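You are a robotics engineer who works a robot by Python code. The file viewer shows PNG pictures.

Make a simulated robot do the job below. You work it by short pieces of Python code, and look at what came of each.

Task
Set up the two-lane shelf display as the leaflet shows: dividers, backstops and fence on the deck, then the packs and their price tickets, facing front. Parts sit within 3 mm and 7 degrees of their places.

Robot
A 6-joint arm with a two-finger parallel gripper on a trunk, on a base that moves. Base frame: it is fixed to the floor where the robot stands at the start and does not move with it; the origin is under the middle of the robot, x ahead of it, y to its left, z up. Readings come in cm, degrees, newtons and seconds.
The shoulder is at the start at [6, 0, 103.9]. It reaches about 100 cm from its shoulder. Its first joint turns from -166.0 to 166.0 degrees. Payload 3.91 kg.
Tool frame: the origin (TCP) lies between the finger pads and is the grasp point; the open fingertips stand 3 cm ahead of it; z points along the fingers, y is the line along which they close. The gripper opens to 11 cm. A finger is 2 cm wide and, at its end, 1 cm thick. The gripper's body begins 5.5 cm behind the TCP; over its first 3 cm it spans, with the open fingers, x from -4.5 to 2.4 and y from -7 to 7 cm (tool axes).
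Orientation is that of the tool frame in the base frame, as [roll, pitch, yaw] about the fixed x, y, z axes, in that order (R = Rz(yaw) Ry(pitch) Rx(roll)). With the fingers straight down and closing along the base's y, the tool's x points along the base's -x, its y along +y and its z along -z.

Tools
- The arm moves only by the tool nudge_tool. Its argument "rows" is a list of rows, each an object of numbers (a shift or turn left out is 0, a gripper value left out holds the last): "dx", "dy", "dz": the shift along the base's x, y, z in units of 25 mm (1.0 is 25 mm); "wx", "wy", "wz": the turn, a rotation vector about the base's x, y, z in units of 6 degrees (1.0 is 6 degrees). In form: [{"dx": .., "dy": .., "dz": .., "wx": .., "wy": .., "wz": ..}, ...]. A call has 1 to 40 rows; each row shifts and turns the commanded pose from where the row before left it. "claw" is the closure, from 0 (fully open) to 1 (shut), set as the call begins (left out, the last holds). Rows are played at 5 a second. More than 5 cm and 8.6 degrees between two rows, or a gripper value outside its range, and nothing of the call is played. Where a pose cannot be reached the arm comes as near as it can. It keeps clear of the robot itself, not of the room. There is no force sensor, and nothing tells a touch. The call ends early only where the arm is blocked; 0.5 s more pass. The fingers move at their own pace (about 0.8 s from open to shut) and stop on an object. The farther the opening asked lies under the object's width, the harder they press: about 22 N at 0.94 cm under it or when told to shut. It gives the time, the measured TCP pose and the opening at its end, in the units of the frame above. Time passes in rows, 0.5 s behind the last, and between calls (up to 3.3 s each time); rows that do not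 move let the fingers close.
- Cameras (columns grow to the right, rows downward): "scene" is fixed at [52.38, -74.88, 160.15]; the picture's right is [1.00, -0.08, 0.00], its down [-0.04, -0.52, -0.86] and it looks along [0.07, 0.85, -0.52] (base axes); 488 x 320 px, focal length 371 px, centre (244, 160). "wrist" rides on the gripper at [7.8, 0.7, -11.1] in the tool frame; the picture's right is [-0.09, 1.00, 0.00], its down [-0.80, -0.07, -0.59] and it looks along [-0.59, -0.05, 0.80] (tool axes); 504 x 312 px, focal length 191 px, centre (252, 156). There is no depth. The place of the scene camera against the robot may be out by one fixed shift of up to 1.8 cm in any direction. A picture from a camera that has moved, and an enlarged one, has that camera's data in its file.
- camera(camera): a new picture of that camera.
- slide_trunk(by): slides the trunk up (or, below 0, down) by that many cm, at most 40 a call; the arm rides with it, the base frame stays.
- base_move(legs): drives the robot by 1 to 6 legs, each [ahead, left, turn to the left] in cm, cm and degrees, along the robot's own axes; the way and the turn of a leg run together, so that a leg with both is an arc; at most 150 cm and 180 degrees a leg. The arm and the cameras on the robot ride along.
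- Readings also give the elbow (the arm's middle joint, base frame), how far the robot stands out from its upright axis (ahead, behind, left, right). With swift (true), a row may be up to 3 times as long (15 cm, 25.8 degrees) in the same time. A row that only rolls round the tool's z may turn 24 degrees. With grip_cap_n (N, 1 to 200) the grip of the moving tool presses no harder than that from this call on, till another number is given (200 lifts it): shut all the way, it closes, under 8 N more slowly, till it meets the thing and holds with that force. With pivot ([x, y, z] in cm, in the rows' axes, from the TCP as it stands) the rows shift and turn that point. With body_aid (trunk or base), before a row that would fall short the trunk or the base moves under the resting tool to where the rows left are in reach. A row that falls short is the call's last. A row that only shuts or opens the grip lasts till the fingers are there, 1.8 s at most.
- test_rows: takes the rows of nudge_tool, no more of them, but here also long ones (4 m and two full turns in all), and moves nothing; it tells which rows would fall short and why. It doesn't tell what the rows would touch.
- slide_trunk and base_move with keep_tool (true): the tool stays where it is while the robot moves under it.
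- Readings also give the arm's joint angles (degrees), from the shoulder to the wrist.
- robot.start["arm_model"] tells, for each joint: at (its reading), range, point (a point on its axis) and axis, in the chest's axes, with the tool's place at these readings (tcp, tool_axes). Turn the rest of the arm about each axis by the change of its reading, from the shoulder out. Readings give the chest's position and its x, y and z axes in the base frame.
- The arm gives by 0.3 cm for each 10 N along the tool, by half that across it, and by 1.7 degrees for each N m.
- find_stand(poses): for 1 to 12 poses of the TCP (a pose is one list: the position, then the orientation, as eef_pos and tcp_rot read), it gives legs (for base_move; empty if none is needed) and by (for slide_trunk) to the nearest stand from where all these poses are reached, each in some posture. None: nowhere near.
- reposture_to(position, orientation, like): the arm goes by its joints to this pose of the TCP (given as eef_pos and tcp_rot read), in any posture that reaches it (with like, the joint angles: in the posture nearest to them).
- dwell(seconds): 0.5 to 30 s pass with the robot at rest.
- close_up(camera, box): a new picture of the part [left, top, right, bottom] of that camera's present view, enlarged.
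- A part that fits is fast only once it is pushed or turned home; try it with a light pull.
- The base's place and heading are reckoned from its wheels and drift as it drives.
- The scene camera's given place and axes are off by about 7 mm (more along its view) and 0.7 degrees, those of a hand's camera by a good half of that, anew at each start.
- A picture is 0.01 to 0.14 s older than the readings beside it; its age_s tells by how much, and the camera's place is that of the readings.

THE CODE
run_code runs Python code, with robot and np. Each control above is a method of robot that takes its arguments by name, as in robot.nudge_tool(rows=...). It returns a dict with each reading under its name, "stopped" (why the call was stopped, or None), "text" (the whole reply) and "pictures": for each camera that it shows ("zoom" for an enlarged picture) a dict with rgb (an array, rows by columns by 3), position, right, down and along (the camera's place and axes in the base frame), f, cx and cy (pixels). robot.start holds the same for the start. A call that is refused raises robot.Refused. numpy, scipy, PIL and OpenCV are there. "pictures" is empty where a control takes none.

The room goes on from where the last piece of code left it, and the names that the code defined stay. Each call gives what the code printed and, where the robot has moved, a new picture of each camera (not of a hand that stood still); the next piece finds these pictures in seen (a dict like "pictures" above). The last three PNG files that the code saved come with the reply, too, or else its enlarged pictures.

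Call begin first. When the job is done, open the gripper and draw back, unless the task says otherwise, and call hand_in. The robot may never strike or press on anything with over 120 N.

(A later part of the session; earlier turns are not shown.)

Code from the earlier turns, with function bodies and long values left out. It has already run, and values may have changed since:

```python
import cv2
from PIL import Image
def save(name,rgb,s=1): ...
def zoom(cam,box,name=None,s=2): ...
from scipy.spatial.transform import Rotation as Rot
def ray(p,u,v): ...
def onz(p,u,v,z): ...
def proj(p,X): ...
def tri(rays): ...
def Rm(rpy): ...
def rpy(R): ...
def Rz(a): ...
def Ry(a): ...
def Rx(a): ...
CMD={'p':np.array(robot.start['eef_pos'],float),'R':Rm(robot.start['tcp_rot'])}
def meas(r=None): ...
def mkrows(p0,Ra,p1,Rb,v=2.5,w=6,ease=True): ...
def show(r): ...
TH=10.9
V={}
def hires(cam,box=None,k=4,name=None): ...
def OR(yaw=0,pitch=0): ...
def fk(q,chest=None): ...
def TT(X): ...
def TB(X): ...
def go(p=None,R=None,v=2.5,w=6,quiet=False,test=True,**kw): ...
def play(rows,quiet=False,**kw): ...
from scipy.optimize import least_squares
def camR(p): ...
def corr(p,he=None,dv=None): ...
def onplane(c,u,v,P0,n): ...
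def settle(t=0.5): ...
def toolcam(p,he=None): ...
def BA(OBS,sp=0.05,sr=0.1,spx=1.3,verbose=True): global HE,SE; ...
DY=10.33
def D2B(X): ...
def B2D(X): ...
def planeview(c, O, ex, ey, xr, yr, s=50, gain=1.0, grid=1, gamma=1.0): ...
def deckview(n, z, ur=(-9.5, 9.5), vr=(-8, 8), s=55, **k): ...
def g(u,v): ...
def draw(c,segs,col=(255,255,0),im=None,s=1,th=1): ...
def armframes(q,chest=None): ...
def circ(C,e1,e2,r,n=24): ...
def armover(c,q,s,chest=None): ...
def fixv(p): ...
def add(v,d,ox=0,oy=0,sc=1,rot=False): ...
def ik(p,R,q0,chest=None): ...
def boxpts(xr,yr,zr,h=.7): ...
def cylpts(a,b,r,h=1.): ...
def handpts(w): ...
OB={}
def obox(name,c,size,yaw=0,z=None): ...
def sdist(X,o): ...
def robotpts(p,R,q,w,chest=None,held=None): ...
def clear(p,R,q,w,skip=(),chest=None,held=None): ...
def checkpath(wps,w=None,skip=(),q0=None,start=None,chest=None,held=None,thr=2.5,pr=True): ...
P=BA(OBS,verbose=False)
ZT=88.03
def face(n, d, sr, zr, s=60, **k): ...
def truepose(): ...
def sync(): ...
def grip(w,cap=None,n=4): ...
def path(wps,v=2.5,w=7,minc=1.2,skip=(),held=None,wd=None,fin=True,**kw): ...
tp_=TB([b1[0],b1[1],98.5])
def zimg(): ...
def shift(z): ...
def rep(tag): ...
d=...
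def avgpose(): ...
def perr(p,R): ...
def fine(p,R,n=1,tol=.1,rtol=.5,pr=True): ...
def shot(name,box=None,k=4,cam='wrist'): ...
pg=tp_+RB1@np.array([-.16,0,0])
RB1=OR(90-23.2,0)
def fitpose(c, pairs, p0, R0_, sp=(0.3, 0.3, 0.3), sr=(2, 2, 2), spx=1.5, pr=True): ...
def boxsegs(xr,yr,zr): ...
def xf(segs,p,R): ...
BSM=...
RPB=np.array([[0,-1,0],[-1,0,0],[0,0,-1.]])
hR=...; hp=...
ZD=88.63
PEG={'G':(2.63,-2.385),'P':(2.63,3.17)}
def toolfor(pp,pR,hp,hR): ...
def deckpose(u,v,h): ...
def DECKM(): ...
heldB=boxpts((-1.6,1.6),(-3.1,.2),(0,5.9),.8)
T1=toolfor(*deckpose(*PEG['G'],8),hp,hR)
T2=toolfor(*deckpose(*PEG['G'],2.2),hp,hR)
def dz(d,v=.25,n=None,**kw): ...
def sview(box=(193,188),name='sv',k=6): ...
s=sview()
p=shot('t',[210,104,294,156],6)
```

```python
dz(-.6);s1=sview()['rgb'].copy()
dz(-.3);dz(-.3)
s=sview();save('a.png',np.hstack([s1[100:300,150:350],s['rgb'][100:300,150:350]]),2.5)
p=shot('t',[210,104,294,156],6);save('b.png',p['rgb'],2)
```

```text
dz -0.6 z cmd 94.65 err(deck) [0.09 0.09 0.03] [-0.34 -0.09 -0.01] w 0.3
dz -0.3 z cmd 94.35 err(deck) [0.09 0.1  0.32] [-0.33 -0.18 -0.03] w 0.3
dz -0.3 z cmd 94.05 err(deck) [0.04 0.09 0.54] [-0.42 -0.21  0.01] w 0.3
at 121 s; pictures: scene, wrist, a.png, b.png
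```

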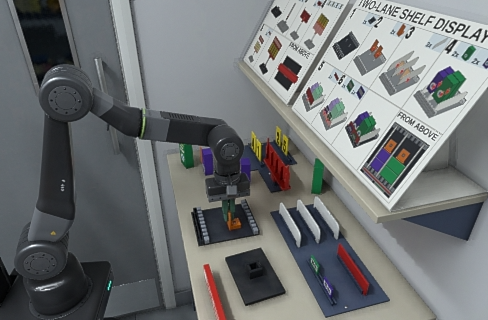

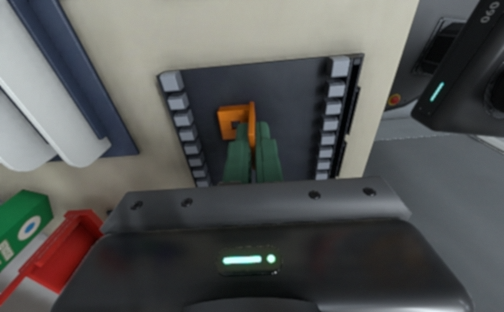

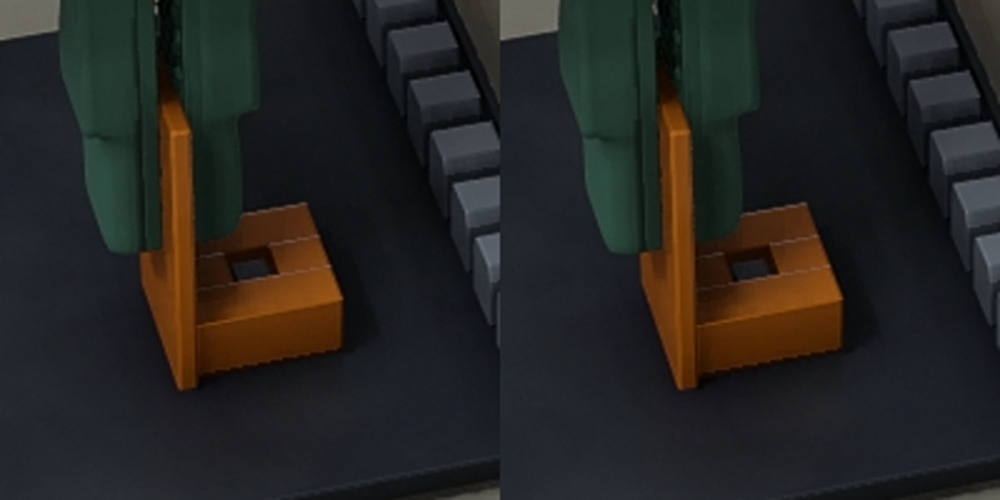

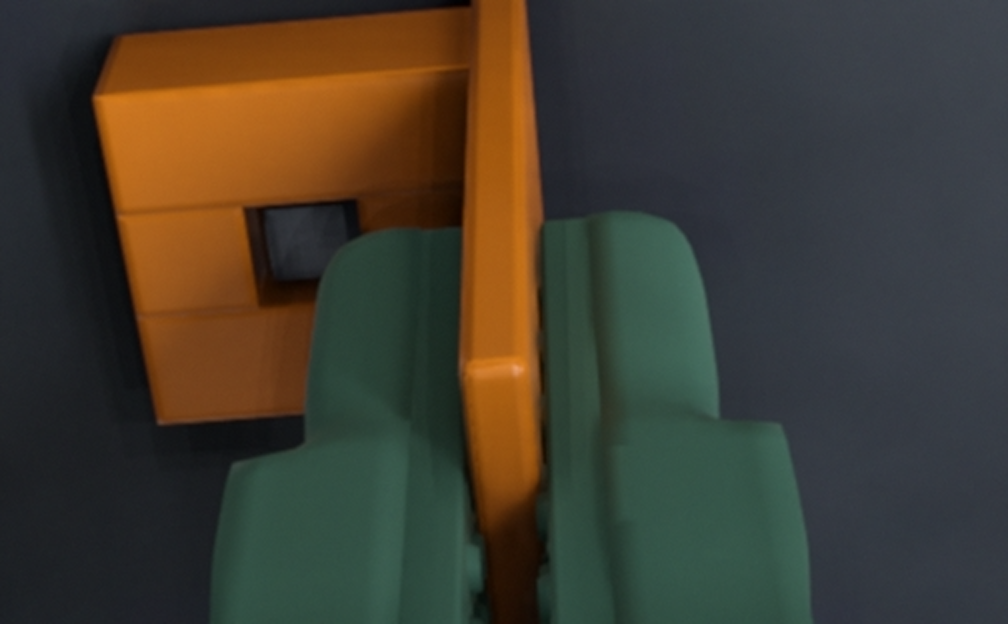

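```python
dz(.55);s1=sview()['rgb'].copy()
dz(.3);s2=sview()['rgb'].copy()
save('a.png',np.vstack([s1[100:320],s2[100:320]]),2)
d=np.abs(s1.astype(int)-s2.astype(int)).sum(2);save('b.png',np.clip(d*3,0,255),2)
```

```text
dz 0.55 z cmd 94.6 err(deck) [0.05 0.13 0.03] [-0.4  -0.08 -0.11] w 0.3
dz 0.3 z cmd 94.9 err(deck) [ 0.06  0.12 -0.27] [-0.34  0.02 -0.17] w 0.3
Traceback (most recent call last):
  File "code35", line 4, in <module>
    d=np.abs(s1.astype(int)-s2.astype(int)).sum(2);save('b.png',np.clip(d*3,0,255),2)
                                                   ~~~~^^^^^^^^^^^^^^^^^^^^^^^^^^^^^^
  File "code2", line 5, in save
    if s!=1: im=cv2.resize(im,None,fx=s,fy=s,interpolation=cv2.INTER_CUBIC)
                ~~~~~~~~~~^^^^^^^^^^^^^^^^^^^^^^^^^^^^^^^^^^^^^^^^^^^^^^^^^
cv2.error: OpenCV(4.12.0) /io/opencv/modules/imgproc/src/resize.cpp:4086: error: (-215:Assertion failed) func != 0 in function 'resize'
at 123 s; pictures: scene, wrist, a.png
```

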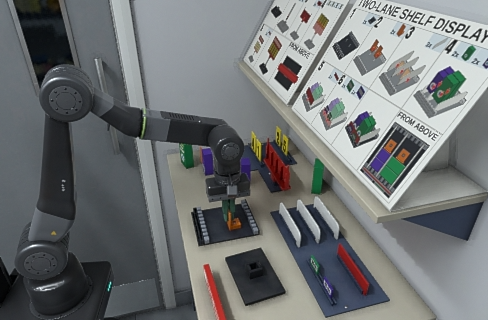

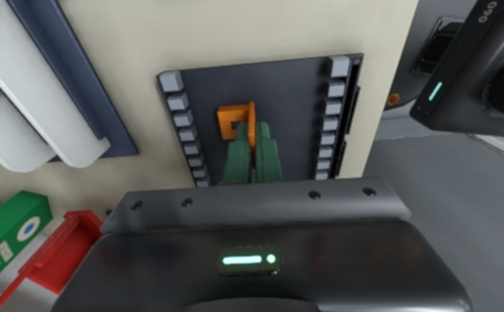

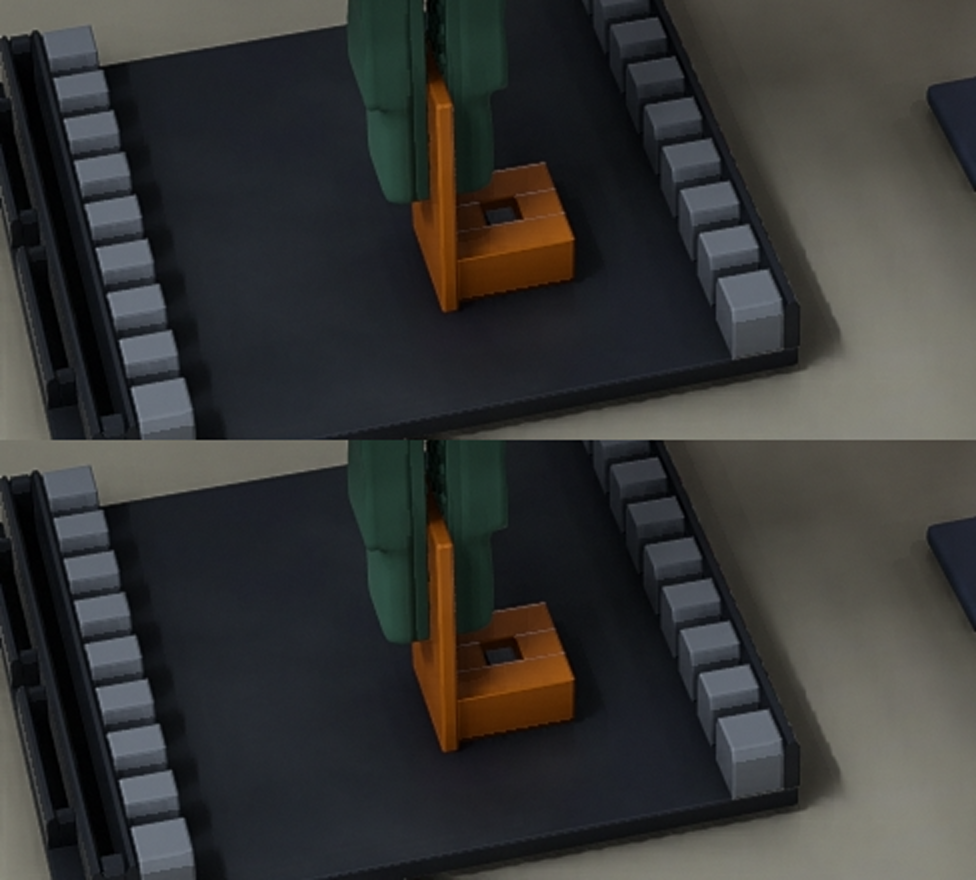

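```python
def save(name,rgb,s=1):
    im=np.asarray(rgb).astype(np.uint8)
    if s!=1: im=cv2.resize(im,None,fx=s,fy=s,interpolation=cv2.INTER_CUBIC)
    Image.fromarray(im).save(name)
dz(-.3);CMD['p']+=0
grip(2.0)
go(CMD['p']+[0,0,8],v=1.5)
def dbox(name,u,v,size,z): obox(name,TT(D2B([u,v,0]))[:2],size,DY-TH,(ZD+z[0],ZD+z[1]))
dbox('BG',1.01,-2.385,(.4,3.2),(0,6))
b2=TT((P['B2fr']+P['B2fl']+P['B2br']+P['B2bl'])/4);dv=TT(P['B2fl']+P['B2bl']-P['B2fr']-P['B2br']);print(b2,np.degrees(np.arctan2(-dv[0],dv[1])))
g1=TT((P['G1fr']+P['G1fl']+P['G1br']+P['G1bl'])/4);dv=TT(P['G1fl']+P['G1bl']-P['G1fr']-P['G1br']);print(g1,np.degrees(np.arctan2(-dv[0],dv[1])))
for tilt in (0,10,15,20,25):
    R=OR(90+5.8,tilt);p=TB([b2[0],b2[1],93.9]);print('B2 tilt',tilt)
    checkpath([(p+[0,0,12],R),(p,R)],w=2.0,skip=('B2','B2f'),thr=3.5)
for tilt in (15,25):
    R=OR(90+12.3,tilt);p=TB([g1[0],g1[1],97.5]);print('G1 tilt',tilt)
    checkpath([(p+[0,0,8],R),(p,R)],w=5.0,skip=('G1',),thr=3.5)
```

```text
dz -0.3 z cmd 94.6 err(deck) [0.05 0.12 0.03] [-0.33 -0.07 -0.11] w 0.3
width 2.05
t 127.6 pos [54.46, 5.36, 102.6] rot [-180.0, 0.0, -79.7] w 2.05 q [-13.9, 23.9, 0.0, 71.2, 0.0, 85.0, -86.6] stop None
[53.47 32.24 93.9 ] 5.771697610434329
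[48.04 32.65 97.84] 12.664778306879304
B2 tilt 0
q end [-52.39  39.2    0.    62.33   0.05  78.44 -54.32] | min|q5| 78.4 | limit margin 19.2
  close: [('fore', 'wallL', 0.1, 1, 0.89), ('fingers', 'G1', 0.7, 1, 1.0), ('body', 'G1', 1.4, 1, 1.0), ('fingers', 'table', 2.9, 1, 1.0), ('body', 'cards', 3.2, 1, 1.0)]
B2 tilt 10
q end [-49.34  37.06   0.    64.79   8.85  72.89 -59.58] | min|q5| 72.9 | limit margin 25.1
  close: [('fingers', 'G1', 0.7, 1, 1.0), ('body', 'G1', 1.2, 1, 1.0), ('body', 'cards', 2.8, 1, 1.0), ('fingers', 'table', 2.8, 1, 1.0), ('body', 'P1', 2.9, 1, 1.0), ('fingers', 'P1', 3.0, 1, 1.0), ('fore', 'wallL', 3.4, 1, 1.0)]
B2 tilt 15
q end [-47.7   36.21   0.    65.95  13.67  70.49 -62.75] | min|q5| 70.5 | limit margin 27.9
  close: [('fingers', 'G1', 0.7, 1, 1.0), ('body', 'G1', 1.2, 1, 1.0), ('body', 'P1', 2.4, 1, 1.0), ('body', 'cards', 2.5, 1, 1.0), ('fingers', 'P1', 2.6, 1, 1.0), ('fingers', 'table', 2.8, 1, 1.0)]
B2 tilt 20
q end [-45.99  35.54   0.    67.04  18.77  68.4  -66.29] | min|q5| 68.4 | limit margin 28.9
  close: [('fingers', 'G1', 0.7, 1, 1.0), ('body', 'G1', 1.0, 1, 1.0), ('body', 'P1', 2.0, 1, 1.0), ('fingers', 'P1', 2.2, 1, 1.0), ('body', 'cards', 2.3, 1, 1.0), ('fingers', 'table', 2.8, 1, 1.0)]
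B2 tilt 25
q end [-44.22  35.04   0.    68.07  24.15  66.68 -70.16] | min|q5| 66.7 | limit margin 29.0
  close: [('fingers', 'G1', 0.7, 1, 1.0), ('body', 'G1', 1.1, 1, 1.0), ('body', 'P1', 1.5, 1, 1.0), ('fingers', 'P1', 1.9, 1, 1.0), ('body', 'cards', 2.1, 1, 1.0), ('fingers', 'table', 2.8, 1, 1.0)]
G1 tilt 15
q end [-51.37  29.68   0.    70.08  13.82  73.47 -64.99] | min|q5| 73.5 | limit margin 29.4
  close: [('fingers', 'B2', 1.7, 1, 1.0)]
G1 tilt 25
q end [-47.54  28.65   0.    71.82  24.19  70.35 -72.05] | min|q5| 70.4 | limit margin 29.3
  close: [('fingers', 'B2', 1.8, 1, 1.0)]
at 128 s; pictures: scene, wrist
```

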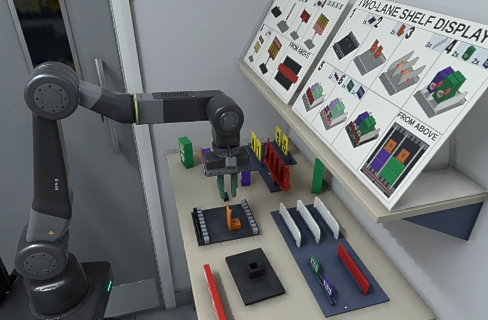

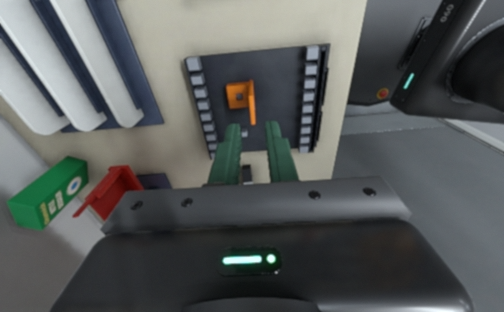

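```python
grip(5.2)
RG=OR(90+12.7,17);pg=TB([g1[0],g1[1]+.3,97.3])
path([(TB([52,0,108]),OR(90,0)),(pg+[0,0,9],RG),(pg+[0,0,5],RG)],skip=(('fingers','G1'),))
p=shot('g1a',[168,52,336,208],6)
PKG=boxsegs((-1.48,1.48),(-2.82,2.82),(0,10));PKP=boxsegs((-1.48,1.48),(-2.04,2.04),(0,8.4))
save('a.png',draw(corr(p),xf(PKG,TB([g1[0],g1[1],ZT]),Rz(TH+12.7))+xf(BSM,TB([b2[0],b2[1],ZT])+Rz(TH+5.8)@[1.62,0,0],Rz(TH+5.8))))
```

```text
width 5.22
q end [-50.87  27.82   0.    64.99  15.37  79.56 -64.52] | min|q5| 79.6 | limit margin 23.1
  close: []
fine 0 err(table) [ 0.03 -0.08  0.03] [-0.41  0.01 -0.18]
t 136.5 pos [40.93, 41.41, 102.32] rot [179.8, 16.6, -66.7] w 5.22 q [-51.0, 27.8, 0.0, 64.9, 15.0, 79.7, -64.1] stop None
at 137 s; pictures: scene, wrist, a.png
```

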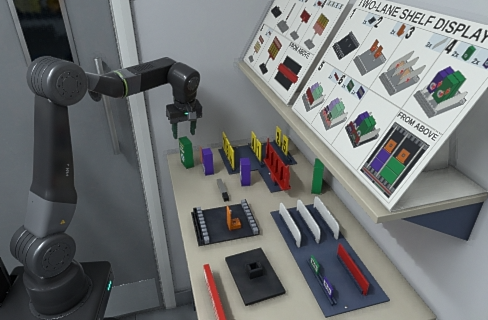

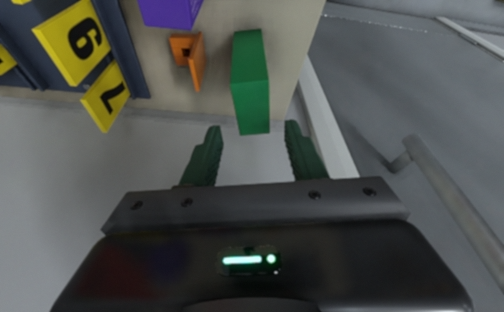

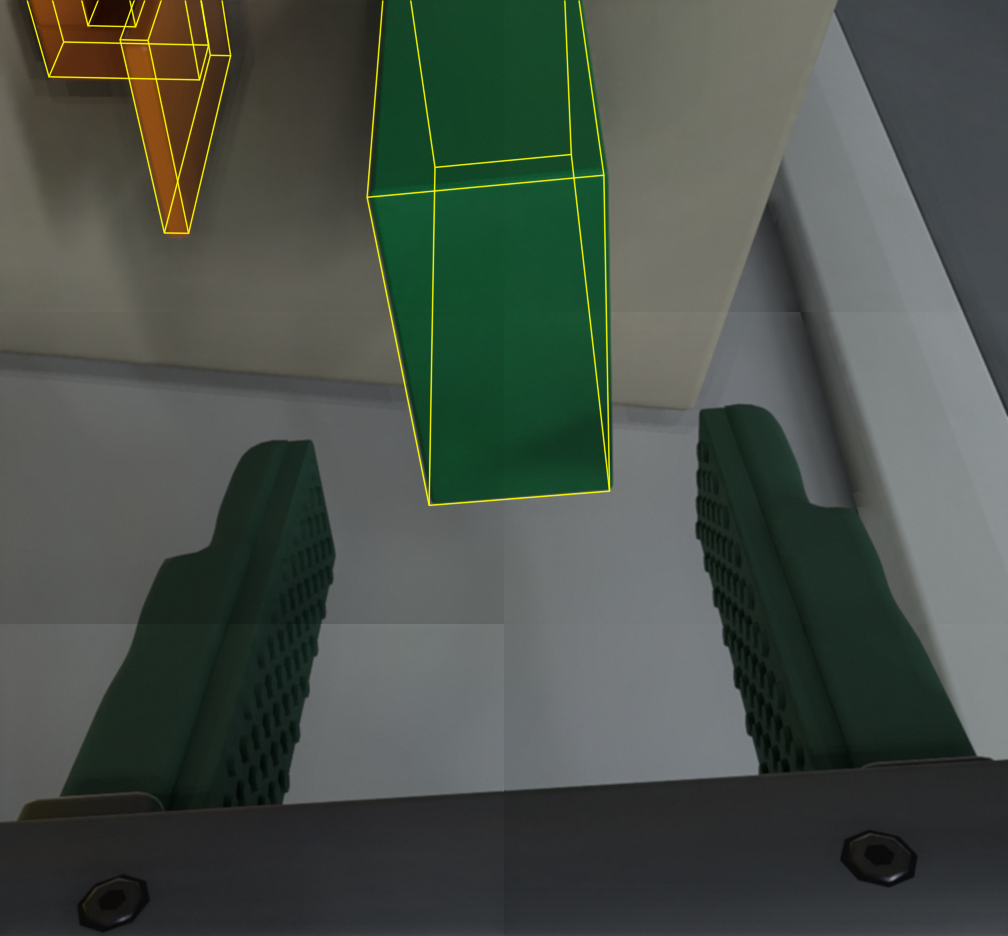

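```python
def heldpts(size,pp,pR,tp,tR):
    X=boxpts((-size[0]/2,size[0]/2),(-size[1]/2,size[1]/2),(0,size[2]),.7)
    return (pp+X@pR.T-tp)@tR
def relpose(pp,pR,tp,tR): return tR.T@(pp-tp),tR.T@pR
SG=(2.96,5.64,10);SP=(2.96,4.08,8.4)
pp,pR=TB([g1[0],g1[1],ZT]),Rz(TH+12.7)
pg=pp+pR@[0,-.4,9.3]
path([(pg,RG)],skip=('G1',),v=1.5)
grip(0,cap=14,n=8)
OB.pop('G1');hp,hR=relpose(pp,pR,pg,RG);held=heldpts(SG,pp,pR,pg,RG)
go(pg+[0,0,1.5],v=.5,quiet=True)
STG=(TB([47.5,15.5,ZT]),Rz(TH))
T=toolfor(*STG,hp,hR)
path([(TB(TT(pg)+[-1,-4,3]),RG),(T[0]+[0,0,3],T[1])],held=held,v=1.5,w=5)
p=shot('g1b',[168,52,336,208],6)
save('a.png',draw(toolcam(p),xf(PKG,hp,hR)))
```

```text
q end [-50.07  29.29   0.    70.57  15.94  72.99 -67.26] | min|q5| 73.0 | limit margin 36.9
  close: [('fingers', 'B2', 1.5, 0, 1.0)]
fine 1 err(table) [-0.02  0.   -0.02] [-0.38  0.07 -0.2 ]
t 139.6 pos [41.05, 40.81, 97.31] rot [179.8, 16.6, -66.7] w 5.22 q [-50.4, 29.4, 0.0, 70.6, 15.5, 72.9, -66.6] stop None
width 2.97
q end [-32.9   17.04   0.    82.15  16.37  74.87 -71.47] | min|q5| 74.9 | limit margin 38.5
  close: [('held', 'table', 2.1, 0, 0.33)]
fine 1 err(table) [ 0.02 -0.03  0.07] [ 0.02 -0.5  -0.26]
t 149.6 pos [43.66, 23.81, 100.28] rot [-179.5, 17.0, -79.2] w 2.97 q [-33.2, 16.9, 0.0, 82.4, 16.2, 74.2, -71.0] stop None
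at 150 s; pictures: scene, wrist, a.png
```

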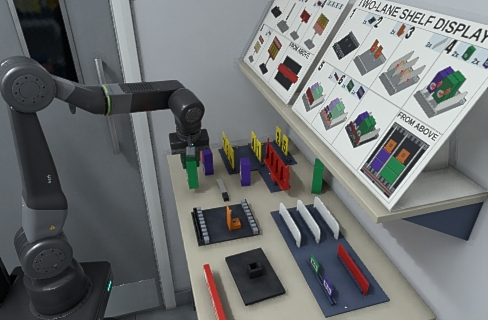

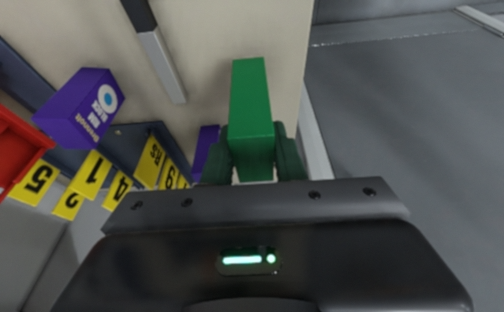

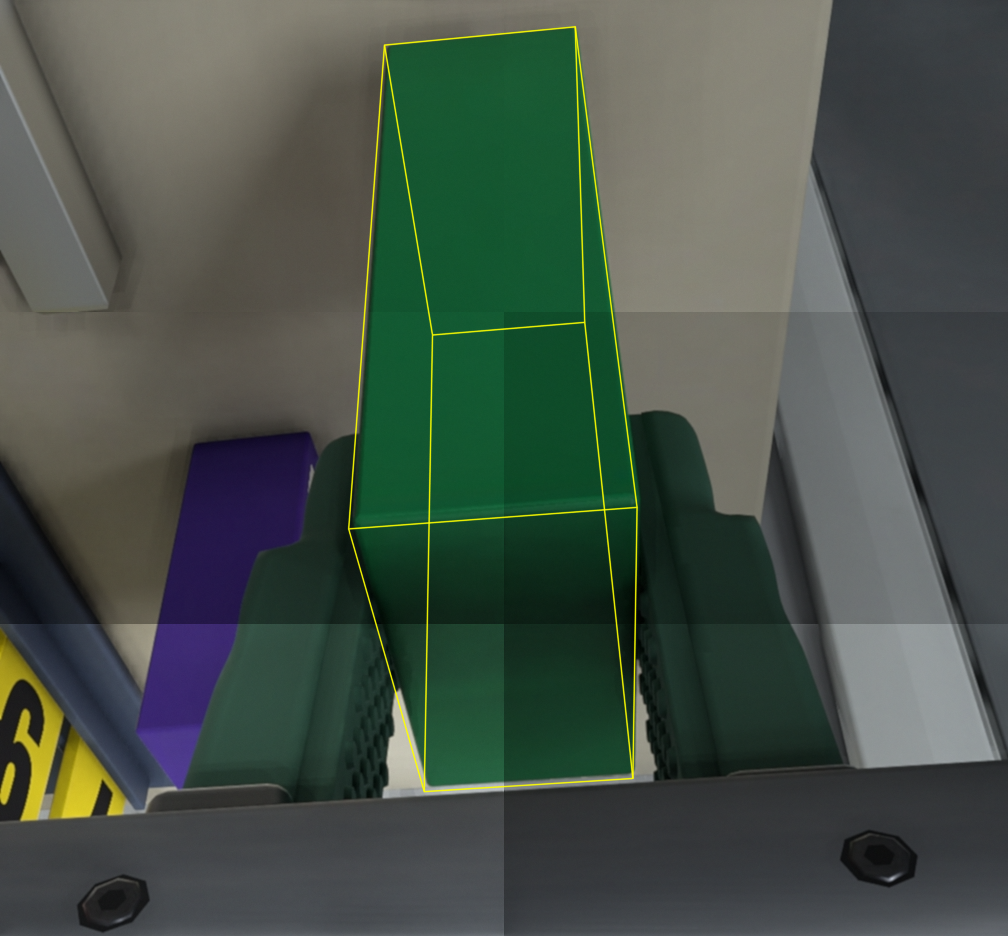

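```python
dz(-2.4,v=1);dz(-.68,v=.2)
grip(5.2,n=6)
obox('G1',(47.5,15.5),(2.96,5.64),0,(ZT,ZT+10))
go(CMD['p']+[0,0,8],v=1.5,quiet=True)
grip(2.4,cap=200)
RB2=OR(90+5.8,15);pp,pR=TB([b2[0],b2[1],ZT]),Rz(TH+5.8)
pg=pp+pR@[0,-.5,6.0]
path([(pg+[0,0,12],RB2),(pg+[0,0,4.5],RB2)],skip=(('fingers','B2'),))
p=shot('b2a',[168,52,336,208],6)
save('a.png',draw(corr(p),xf(BSM,pp+pR@[1.62,0,0],pR)))
```

```text
dz -2.4 z cmd 97.93 err(deck) [ 0.   -0.04  0.08] [ 0.03 -0.47 -0.2 ] w 2.97
dz -0.68 z cmd 97.25 err(deck) [0.07 0.02 0.1 ] [-0.04 -0.36 -0.3 ] w 2.97
width 5.24
width 2.34
q end [-47.17  33.91   0.    61.82  13.3   76.85 -61.73] | min|q5| 76.9 | limit margin 27.5
  close: []
fine 1 err(table) [-0.08 -0.06  0.08] [ 0.29 -0.28 -0.02]
t 165.0 pos [46.48, 41.26, 98.58] rot [-179.7, 15.2, -73.3] w 2.34 q [-47.3, 33.5, 0.0, 62.2, 13.3, 76.4, -61.8] stop None
at 165 s; pictures: scene, wrist, a.png
```

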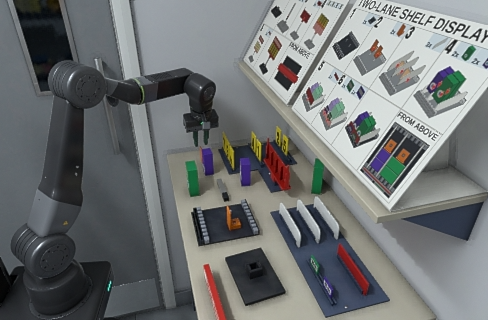

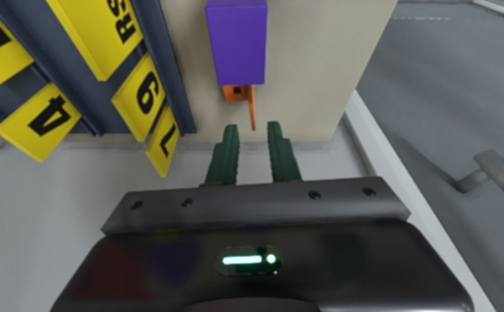

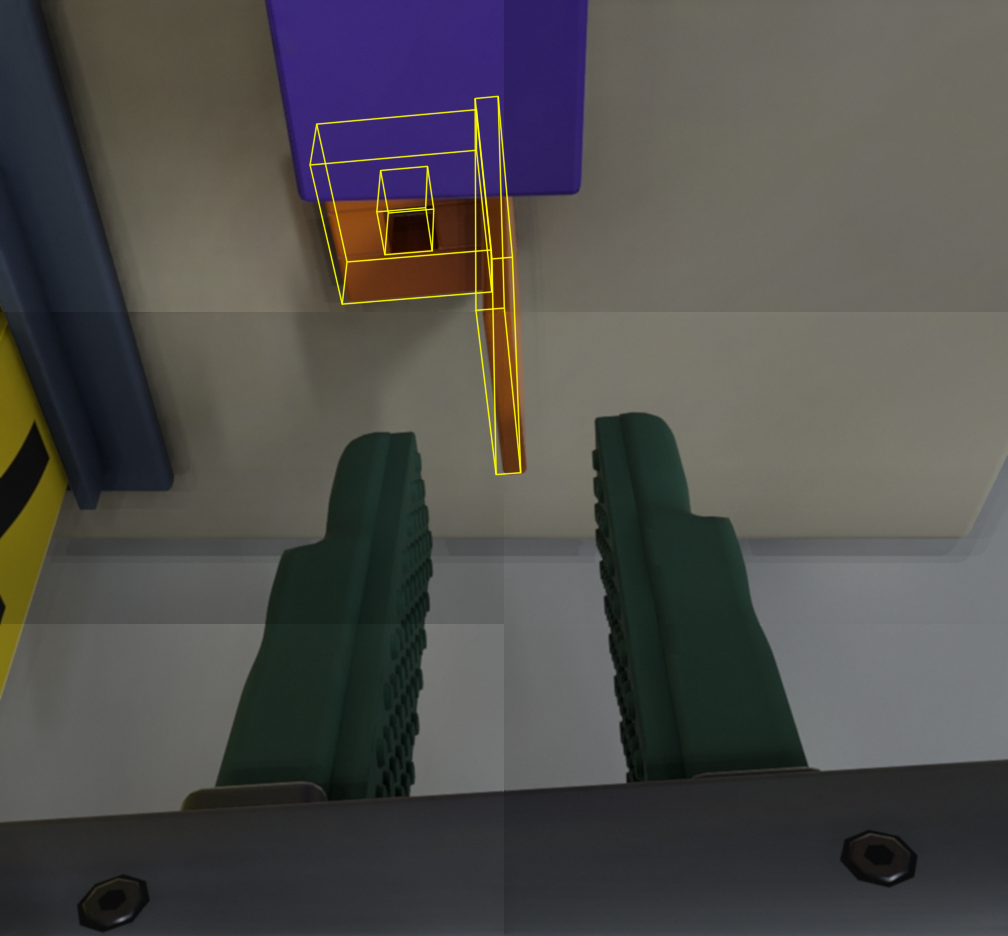

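```python
path([(pg,RB2)],skip=('B2','B2f'),v=1.2)
grip(0,n=6)
OB.pop('B2');OB.pop('B2f')
hp,hR=relpose(pp+pR@[1.62,0,0],pR,pg,RB2)
held=hp+boxpts((-1.82,1.4),(-1.6,1.6),(0,6),.8)@hR.T
go(pg+[0,0,1.5],v=.5,quiet=True)
T1=toolfor(*deckpose(*PEG['P'],12),hp,hR);T2=toolfor(*deckpose(*PEG['P'],3),hp,hR)
path([(pg+[0,0,12.6],RB2),T1,T2],held=held,skip=(('held','deck'),),v=2)
p=shot('b2b',[168,52,336,208],6);save('a.png',p['rgb'])
save('b.png',draw(toolcam(p),xf(BSM,hp,hR),col=(0,255,255),im=draw(corr(p),xf(DECKM(),*deckpose(0,0,0)))))
```

```text
q end [-47.08  35.74   0.    66.22  13.73  70.82 -63.33] | min|q5| 70.8 | limit margin 39.7
  close: [('fingers', 'P1', 2.2, 0, 1.0), ('body', 'P1', 2.4, 0, 1.0)]
fine 1 err(table) [0.08 0.06 0.06] [ 0.29 -0.32  0.  ]
t 168.2 pos [46.62, 41.34, 94.04] rot [-179.7, 15.2, -73.3] w 2.34 q [-47.3, 35.7, 0.0, 66.3, 13.7, 70.4, -63.3] stop None
width 0.31
q end [-12.95  25.83   0.    74.99  15.34  78.89 -90.32] | min|q5| 74.7 | limit margin 23.2
  close: [('held', 'BG', 2.4, 2, 0.71)]
fine 0 err(table) [0.04 0.09 0.08] [ 0.35 -0.43  0.17]
t 180.3 pos [53.59, 10.34, 97.68] rot [-179.5, 15.3, -79.3] w 0.31 q [-13.2, 25.6, 0.0, 75.3, 15.6, 78.3, -90.4] stop None
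at 180 s; pictures: scene, wrist, a.png, b.png
```

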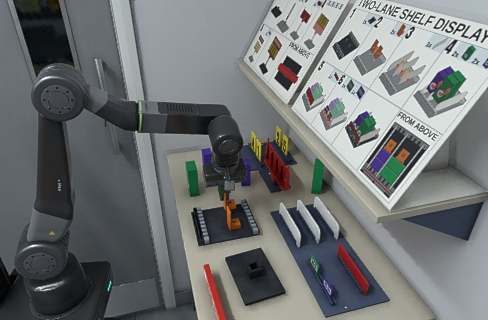

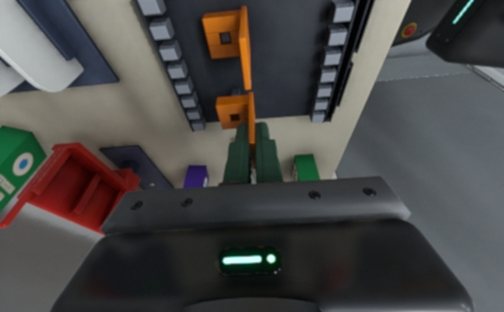

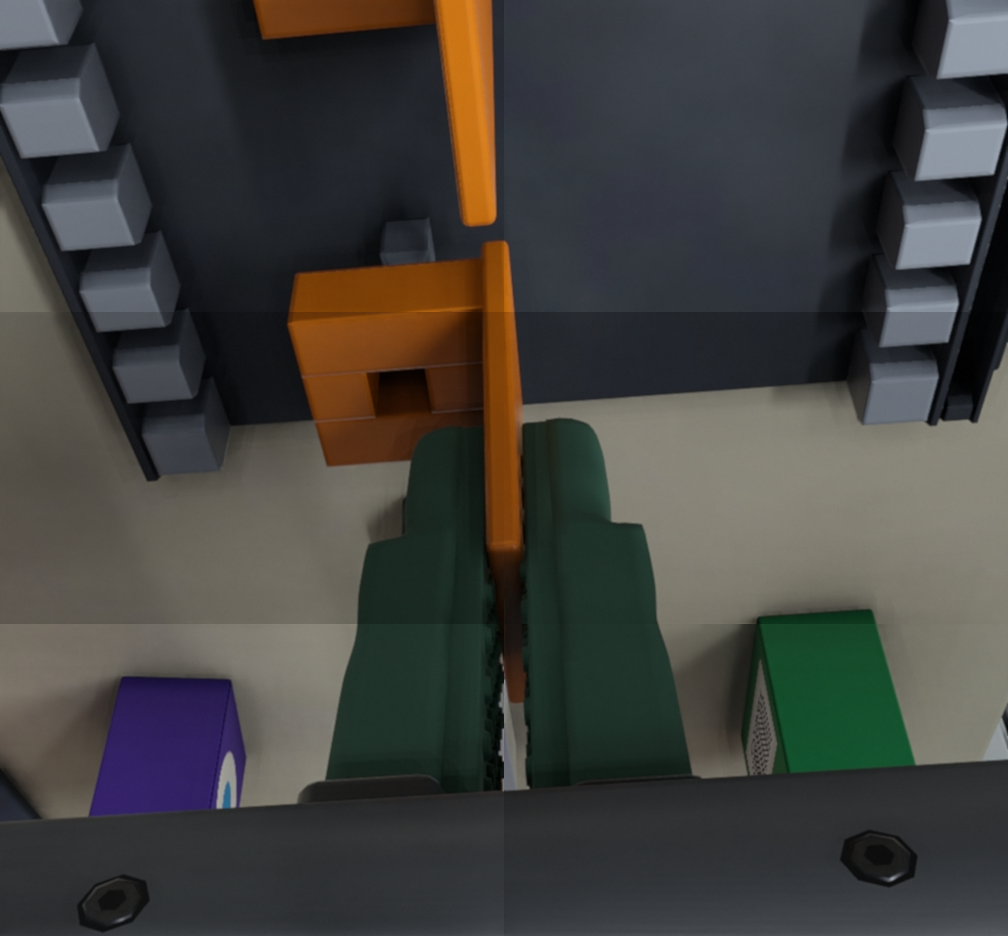

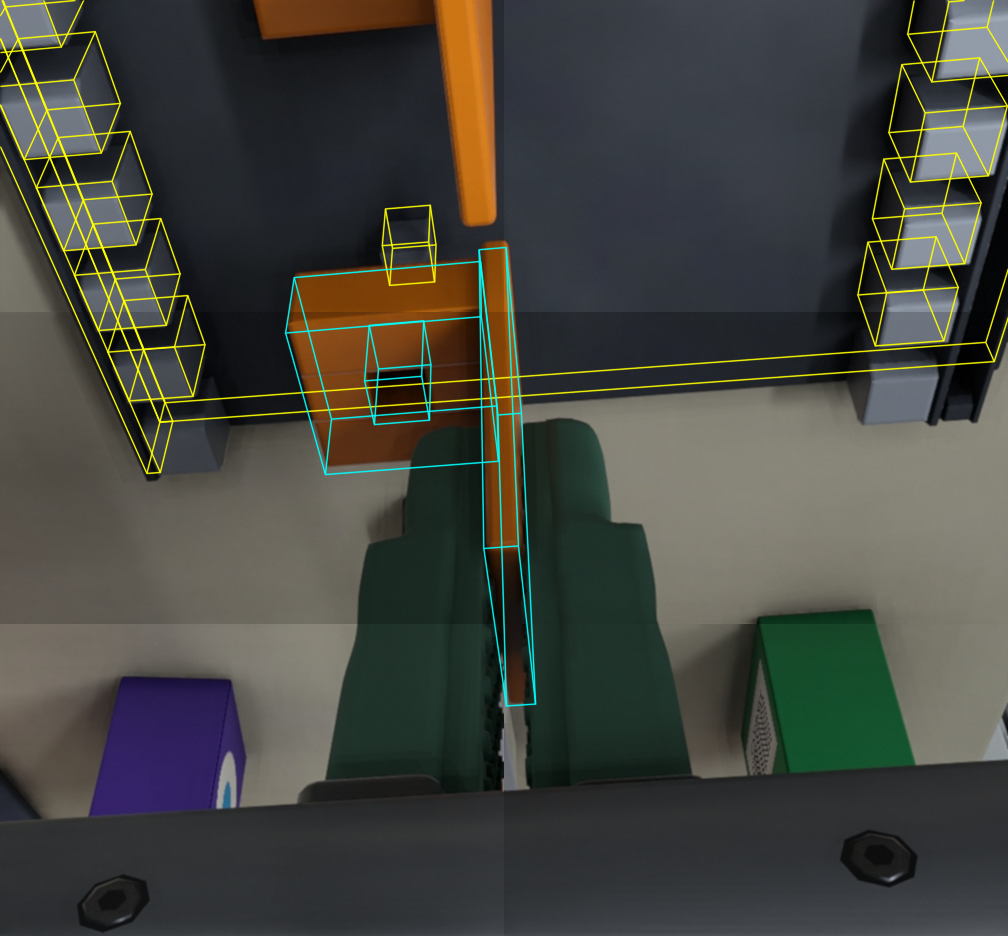

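```python
DP={'BL':(8.41,7.18,1.52),'BR':(8.41,-7.18,1.52),'WL':(-7.69,7.16,1.54),'WR':(-7.69,-7.16,1.54),'FL':(-8.42,7.16,0),'FR':(-8.42,-7.16,0)}
for k in range(-3,4): DP['b%d'%k]=(7.52,k*1.587,1.52);DP['f%d'%k]=(-6.06,k*1.587,1.52)
def fitdeck(p,pts,extra=()):
    c=corr(p)
    dp,dR=fitpose(c,[(DP[k],uv) for k,uv in pts.items()]+list(extra),*deckpose(0,0,0),sp=(.15,.15,.08),sr=(.15,.15,.2),spx=2)
    return dp,dR
def toolpose(p):
    D=Rot.from_rotvec(p['dv'][3:],degrees=True).as_matrix();return p['tp']+p['dv'][:3],D@p['tR']
def partin(p,dp,dR,hp,hR):
    tp,tR=toolpose(p);return dR.T@(tp+tR@hp-dp),Rot.from_matrix(dR.T@tR@hR).as_rotvec(degrees=True)
p=V['b2b']
dp,dR=fitdeck(p,dict(BL=(148,481),WL=(978,422),b0=(47,124),b1=(86,220),b2=(120,307),f1=(960,150),f2=(937,243),f3=(918,323)))
hp,hR=fitpose(toolcam(p),[((1.4,-1.4,1.35),(288,324)),((1.4,-1.4,0),(296,273)),((1.4,1.4,1.35),(327,467)),((.43,-.43,1.35),(368,373)),((-.43,-.43,1.35),(426,368)),((.43,.43,1.35),(375,418)),((-.43,.43,1.35),(430,412)),((-1.42,-1.6,0),(483,243)),((-1.82,-1.6,0),(507,241)),((-1.42,-1.6,6),(487,547)),((-1.82,-1.6,6),(521,545)),((-1.62,1.6,6),(518,703))],hp,hR,sp=(.1,.2,.08),sr=(.7,.5,.5))
print(partin(p,dp,dR,hp,hR),PEG['P'])
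```

```text
fit local shift [0.   0.02 0.09] turn [ 0.06  0.01 -0.06] res [3.  1.5 1.5 1.7 1.7 0.7 0.7 0.8]
fit local shift [-0.05 -0.12 -0.03] turn [-0.78  0.32 -0.51] res [1.4 4.1 1.  1.9 2.9 0.9 2.  0.4 2.7 0.9 0.4 3.2]
(array([2.66, 3.17, 2.98]), array([-0.49, -0.12, -0.28])) (2.63, 3.17)
at 180 s; pictures: none, as the robot has not moved
```

```python
def dz(d,v=.25,**kw):
    r=go(CMD['p']+[0,0,d],v=v,quiet=True,test=False,**kw);r=settle();e,er=perr(CMD['p'],CMD['R']);print('dz',round(d,2),'z cmd',round(CMD['p'][2],2),'err(deck)',e@Rz(DY),er@Rz(DY),'w',r['grip_width']);return e[2]
def seat(h,steps=(1.6,.8),push=.55,pull=.25,stop=.3):
    # h: present height of the part over its seat
    for s_ in steps:
        if s_<h:
            e=dz(s_-h,v=.6 if h>2 else .25);h=s_
            if e>stop: print('RESISTS at',h);return False
    dz(-h);e=dz(-push);dz(push)
    if pull: dz(pull);dz(-pull)
    return True
ok=seat(2.98)
s=sview();save('a.png',s['rgb'],2)
p=shot('t',[210,88,294,140],6);save('b.png',p['rgb'],2)
```

```text
dz -1.38 z cmd 96.25 err(deck) [-0.04 -0.03  0.04] [ 0.33 -0.46  0.2 ] w 0.31
dz -0.8 z cmd 95.45 err(deck) [-0.06 -0.06 -0.08] [ 0.49 -0.49  0.15] w 0.31
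dz -0.8 z cmd 94.65 err(deck) [0.01 0.17 0.25] [ 0.25 -0.37  0.02] w 0.31
dz -0.55 z cmd 94.1 err(deck) [0.   0.16 0.8 ] [ 0.26 -0.42  0.02] w 0.31
dz 0.55 z cmd 94.65 err(deck) [0.01 0.16 0.25] [ 0.31 -0.21 -0.05] w 0.31
dz 0.25 z cmd 94.9 err(deck) [ 0.02  0.17 -0.  ] [ 0.24 -0.09 -0.04] w 0.31
dz -0.25 z cmd 94.65 err(deck) [0.02 0.16 0.25] [ 0.25 -0.18 -0.05] w 0.31
at 191 s; pictures: scene, wrist, a.png, b.png
```

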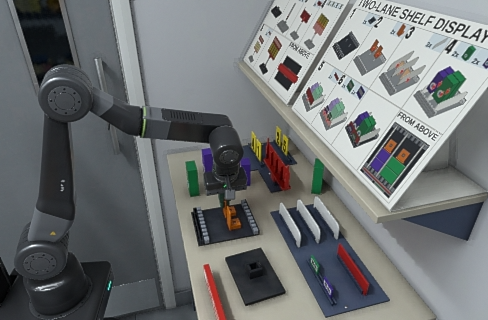

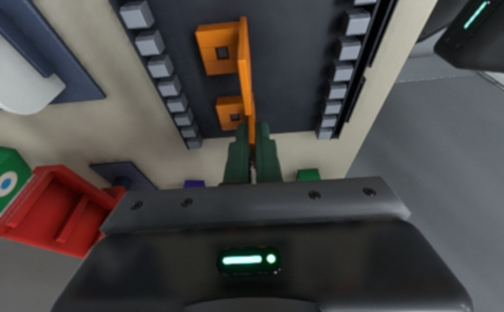

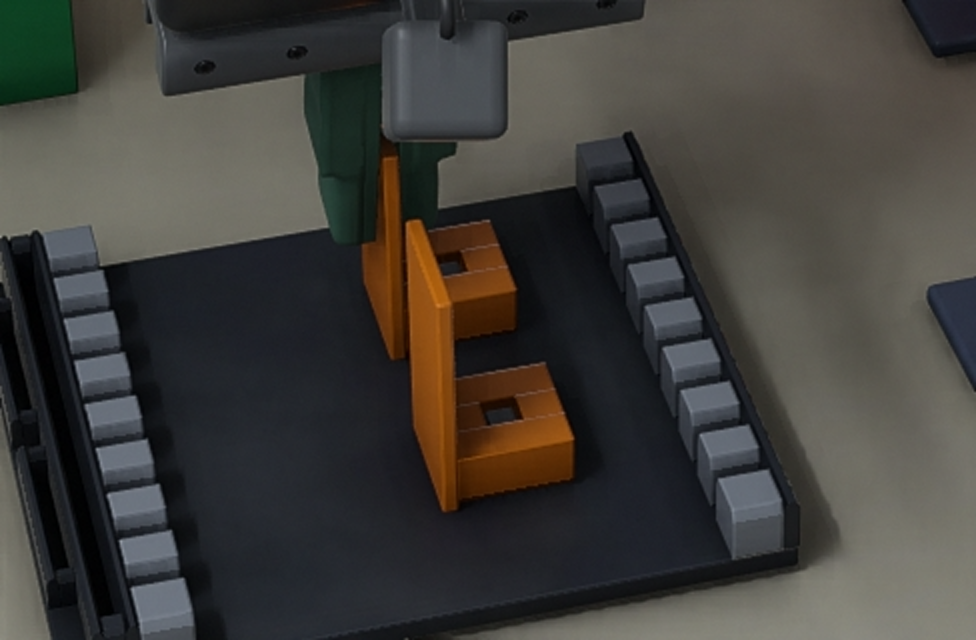

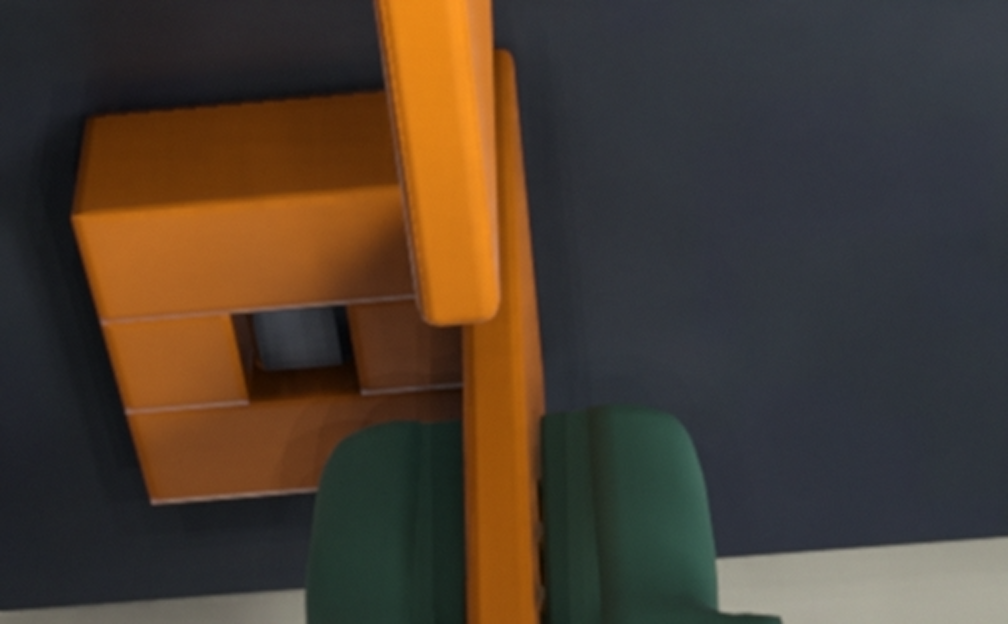

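```python
dz(.55);dz(-.3)
grip(2.0)
dbox('BP',1.01,3.17,(.4,3.2),(0,6))
go(CMD['p']+[0,0,6],v=1.5,quiet=True)
path([(D2B([2,-1,101.5]),OR(90,0))])
p=shot('k1',[168,52,336,156],6);s=sview()
segs=xf(BSM,*deckpose(*PEG['P'],0))+xf(BSM,*deckpose(*PEG['G'],0))
save('a.png',draw(corr(p),segs+xf(DECKM(),*deckpose(0,0,0))));save('b.png',draw(corr(s),segs+xf(DECKM(),*deckpose(0,0,0)),s=2))
```

```text
dz 0.55 z cmd 95.2 err(deck) [ 0.02  0.18 -0.3 ] [ 0.22 -0.1  -0.06] w 0.31
dz -0.3 z cmd 94.9 err(deck) [ 0.02  0.17 -0.  ] [ 0.24 -0.19 -0.06] w 0.31
width 2.04
q end [-15.24  25.41   0.    70.87   0.06  83.73 -85.67] | min|q5| 83.6 | limit margin 31.3
  close: []
fine 1 err(table) [-0.06  0.08  0.09] [ 0.1  -0.45 -0.13]
t 199.9 pos [55.1, 6.77, 101.51] rot [-179.5, 0.0, -79.2] w 2.04 q [-15.4, 25.1, 0.0, 71.2, 0.1, 83.3, -85.4] stop None
at 200 s; pictures: scene, wrist, a.png, b.png
```

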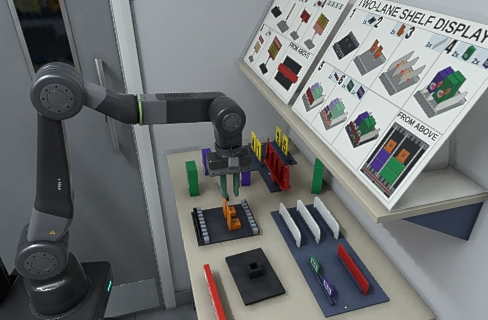

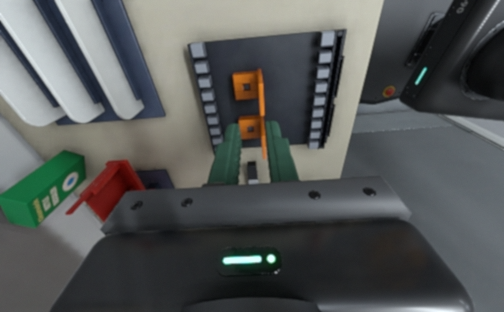

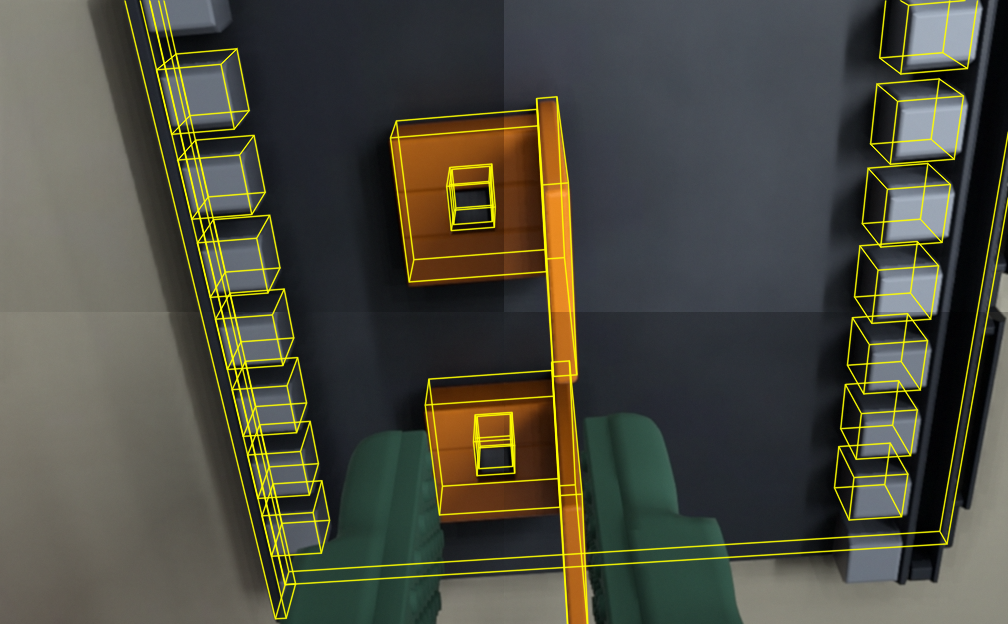

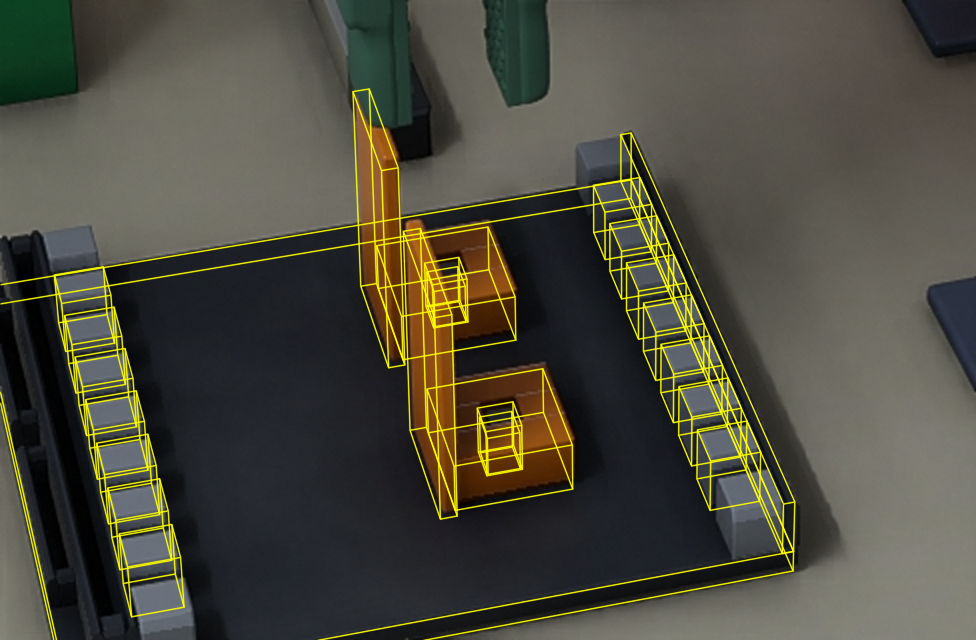

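```python
OB['deck']=(OB['deck'][0],OB['deck'][1],OB['deck'][2])
def tryposes(pos,cands,w,skip,lift=2,q0=(-5,45,0,45,0,80,0),chest=None):
    for yaw,t in cands:
        R=OR(yaw,t);p=TB(pos);q=np.array(q0,float);q[6]=-yaw
        q,e=ik(p,R,q,chest);best={}
        for dzz in(0,lift):
            qq,e2=ik(p+[0,0,dzz],R,q,chest)
            for k,d in clear(p+[0,0,dzz],R,qq,w,skip,chest).items(): best[k]=min(best.get(k,99),d)
        print((yaw,t),q.round(0),round(e,2),[(k[0],k[1],round(d,1)) for k,d in sorted(best.items(),key=lambda kv:kv[1])[:4]])
for i,d in enumerate((70.42,75.92,81.42)):
    print('div',i+1)
    tryposes((d,-10.58,93.2),[(90,-25),(90,-35),(90,25),(90,35),(-90,-25),(-90,-35),(-90,25)],2.0,['D%d'%(j+1) for j in range(i+1)]+['rail%d'%(j+1) for j in range(3)]+['tray'])
```

```text
div 1
(90, -25) [-15.  50.   0.  53. -25.  81. -81.] 0.0 [('fore', 'shelf', -0.5), ('fore', 'leaflet', 1.2), ('fingers', 'table', 2.1), ('fingers', 'D2', 2.6)]
(90, -35) [-18.  50.   0.  56. -35.  81. -75.] 0.0 [('fore', 'shelf', 1.0), ('body', 'D2', 1.7), ('body', 'redpR', 1.9), ('body', 'red', 2.1)]
(90, 25) [  -0.   52.    0.   39.   25.   93. -100.] 0.0 [('fore', 'shelf', -0.8), ('fore', 'leaflet', -0.6), ('fingers', 'table', 2.1), ('fingers', 'D2', 2.6)]
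(90, 35) [   3.   54.    0.   37.   34.   97. -102.] 0.0 [('fore', 'shelf', -0.8), ('fore', 'leaflet', -0.2), ('fingers', 'table', 2.2), ('fingers', 'D2', 2.6)]
(-90, -25) [-0. 52.  0. 39. 25. 93. 80.] 0.0 [('fore', 'shelf', -0.8), ('fore', 'leaflet', -0.6), ('fingers', 'table', 2.1), ('fingers', 'D2', 2.6)]
(-90, -35) [ 3. 54.  0. 37. 34. 97. 78.] 0.0 [('fore', 'shelf', -0.8), ('fore', 'leaflet', -0.2), ('body', 'D2', 1.7), ('fingers', 'table', 2.2)]
(-90, 25) [-15.  49.   0.  53. -25.  81.  99.] 0.0 [('fore', 'shelf', -0.5), ('cam', 'red', 0.2), ('cam', 'redpR', 0.5), ('fore', 'leaflet', 1.2)]
div 2
(90, -25) [-15.  58.   0.  36. -25.  88. -84.] 0.0 [('fore', 'shelf', -0.4), ('fore', 'leaflet', 1.1), ('fingers', 'table', 2.1), ('fingers', 'D3', 2.6)]
(90, -35) [-17.  59.   0.  39. -35.  87. -80.] 0.0 [('fore', 'shelf', 1.0), ('body', 'redpR', 1.6), ('fore', 'red', 1.6), ('body', 'D3', 1.7)]
(90, 25) [ -1.  61.   0.  22.  25. 101. -96.] 0.0 [('fore', 'leaflet', -0.9), ('fore', 'shelf', -0.8), ('fingers', 'table', 2.1), ('fingers', 'D3', 2.6)]
(90, 35) [  2.  63.   0.  19.  35. 104. -96.] 0.0 [('fore', 'shelf', -0.8), ('fore', 'leaflet', -0.4), ('fingers', 'table', 2.2), ('fingers', 'D3', 2.6)]
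(-90, -25) [ -1.  61.   0.  22.  25. 101.  84.] 0.0 [('fore', 'leaflet', -0.9), ('fore', 'shelf', -0.8), ('fingers', 'table', 2.1), ('fingers', 'D3', 2.6)]
(-90, -35) [  2.  63.   0.  19.  35. 104.  84.] 0.0 [('fore', 'shelf', -0.8), ('fore', 'leaflet', -0.4), ('body', 'D3', 1.7), ('fingers', 'table', 2.2)]
(-90, 25) [-15.  58.   0.  36. -25.  88.  96.] 0.0 [('fore', 'shelf', -0.4), ('cam', 'red', -0.2), ('cam', 'redpR', -0.1), ('fore', 'leaflet', 1.1)]
div 3
(90, -25) [-15.  72.   0.   9. -25. 100. -91.] 0.0 [('fore', 'shelf', -0.5), ('fore', 'leaflet', 1.0), ('fore', 'redpR', 1.7), ('fingers', 'table', 2.1)]
(90, -35) [-17.  72.   0.  13. -35.  97. -88.] 0.0 [('fore', 'red', 0.9), ('fore', 'redpR', 1.0), ('fore', 'shelf', 1.0), ('body', 'redpR', 2.0)]
(90, 25) [ -1.  85.   0. -29.  30. 124. -82.] 0.21 [('fore', 'signbase', -1.7), ('fore', 'shelf', -0.8), ('fore', 'leaflet', -0.3), ('fore', 'offer', 1.1)]
(90, 35) [  1.  75.   0.  -5.  37. 113. -88.] 0.29 [('fore', 'signbase', -1.9), ('fore', 'table', -1.5), ('fore', 'shelf', -0.8), ('fore', 'offer', 0.1)]
(-90, -25) [ -2.  74.   0.  -4.  26. 112.  90.] 0.18 [('fore', 'shelf', -0.8), ('fore', 'leaflet', -0.2), ('fore', 'signbase', 0.8), ('fore', 'offer', 0.9)]
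(-90, -35) [  1.  86.   0. -30.  42. 124. 102.] 0.19 [('fore', 'signbase', -1.9), ('fore', 'table', -1.5), ('fore', 'shelf', -0.8), ('fore', 'leaflet', 0.3)]
(-90, 25) [-15.  72.   0.   9. -25. 100.  89.] 0.0 [('fore', 'shelf', -0.5), ('fore', 'leaflet', 1.0), ('cam', 'G2', 1.4), ('fore', 'redpR', 1.7)]
at 200 s; pictures: none, as the robot has not moved
```

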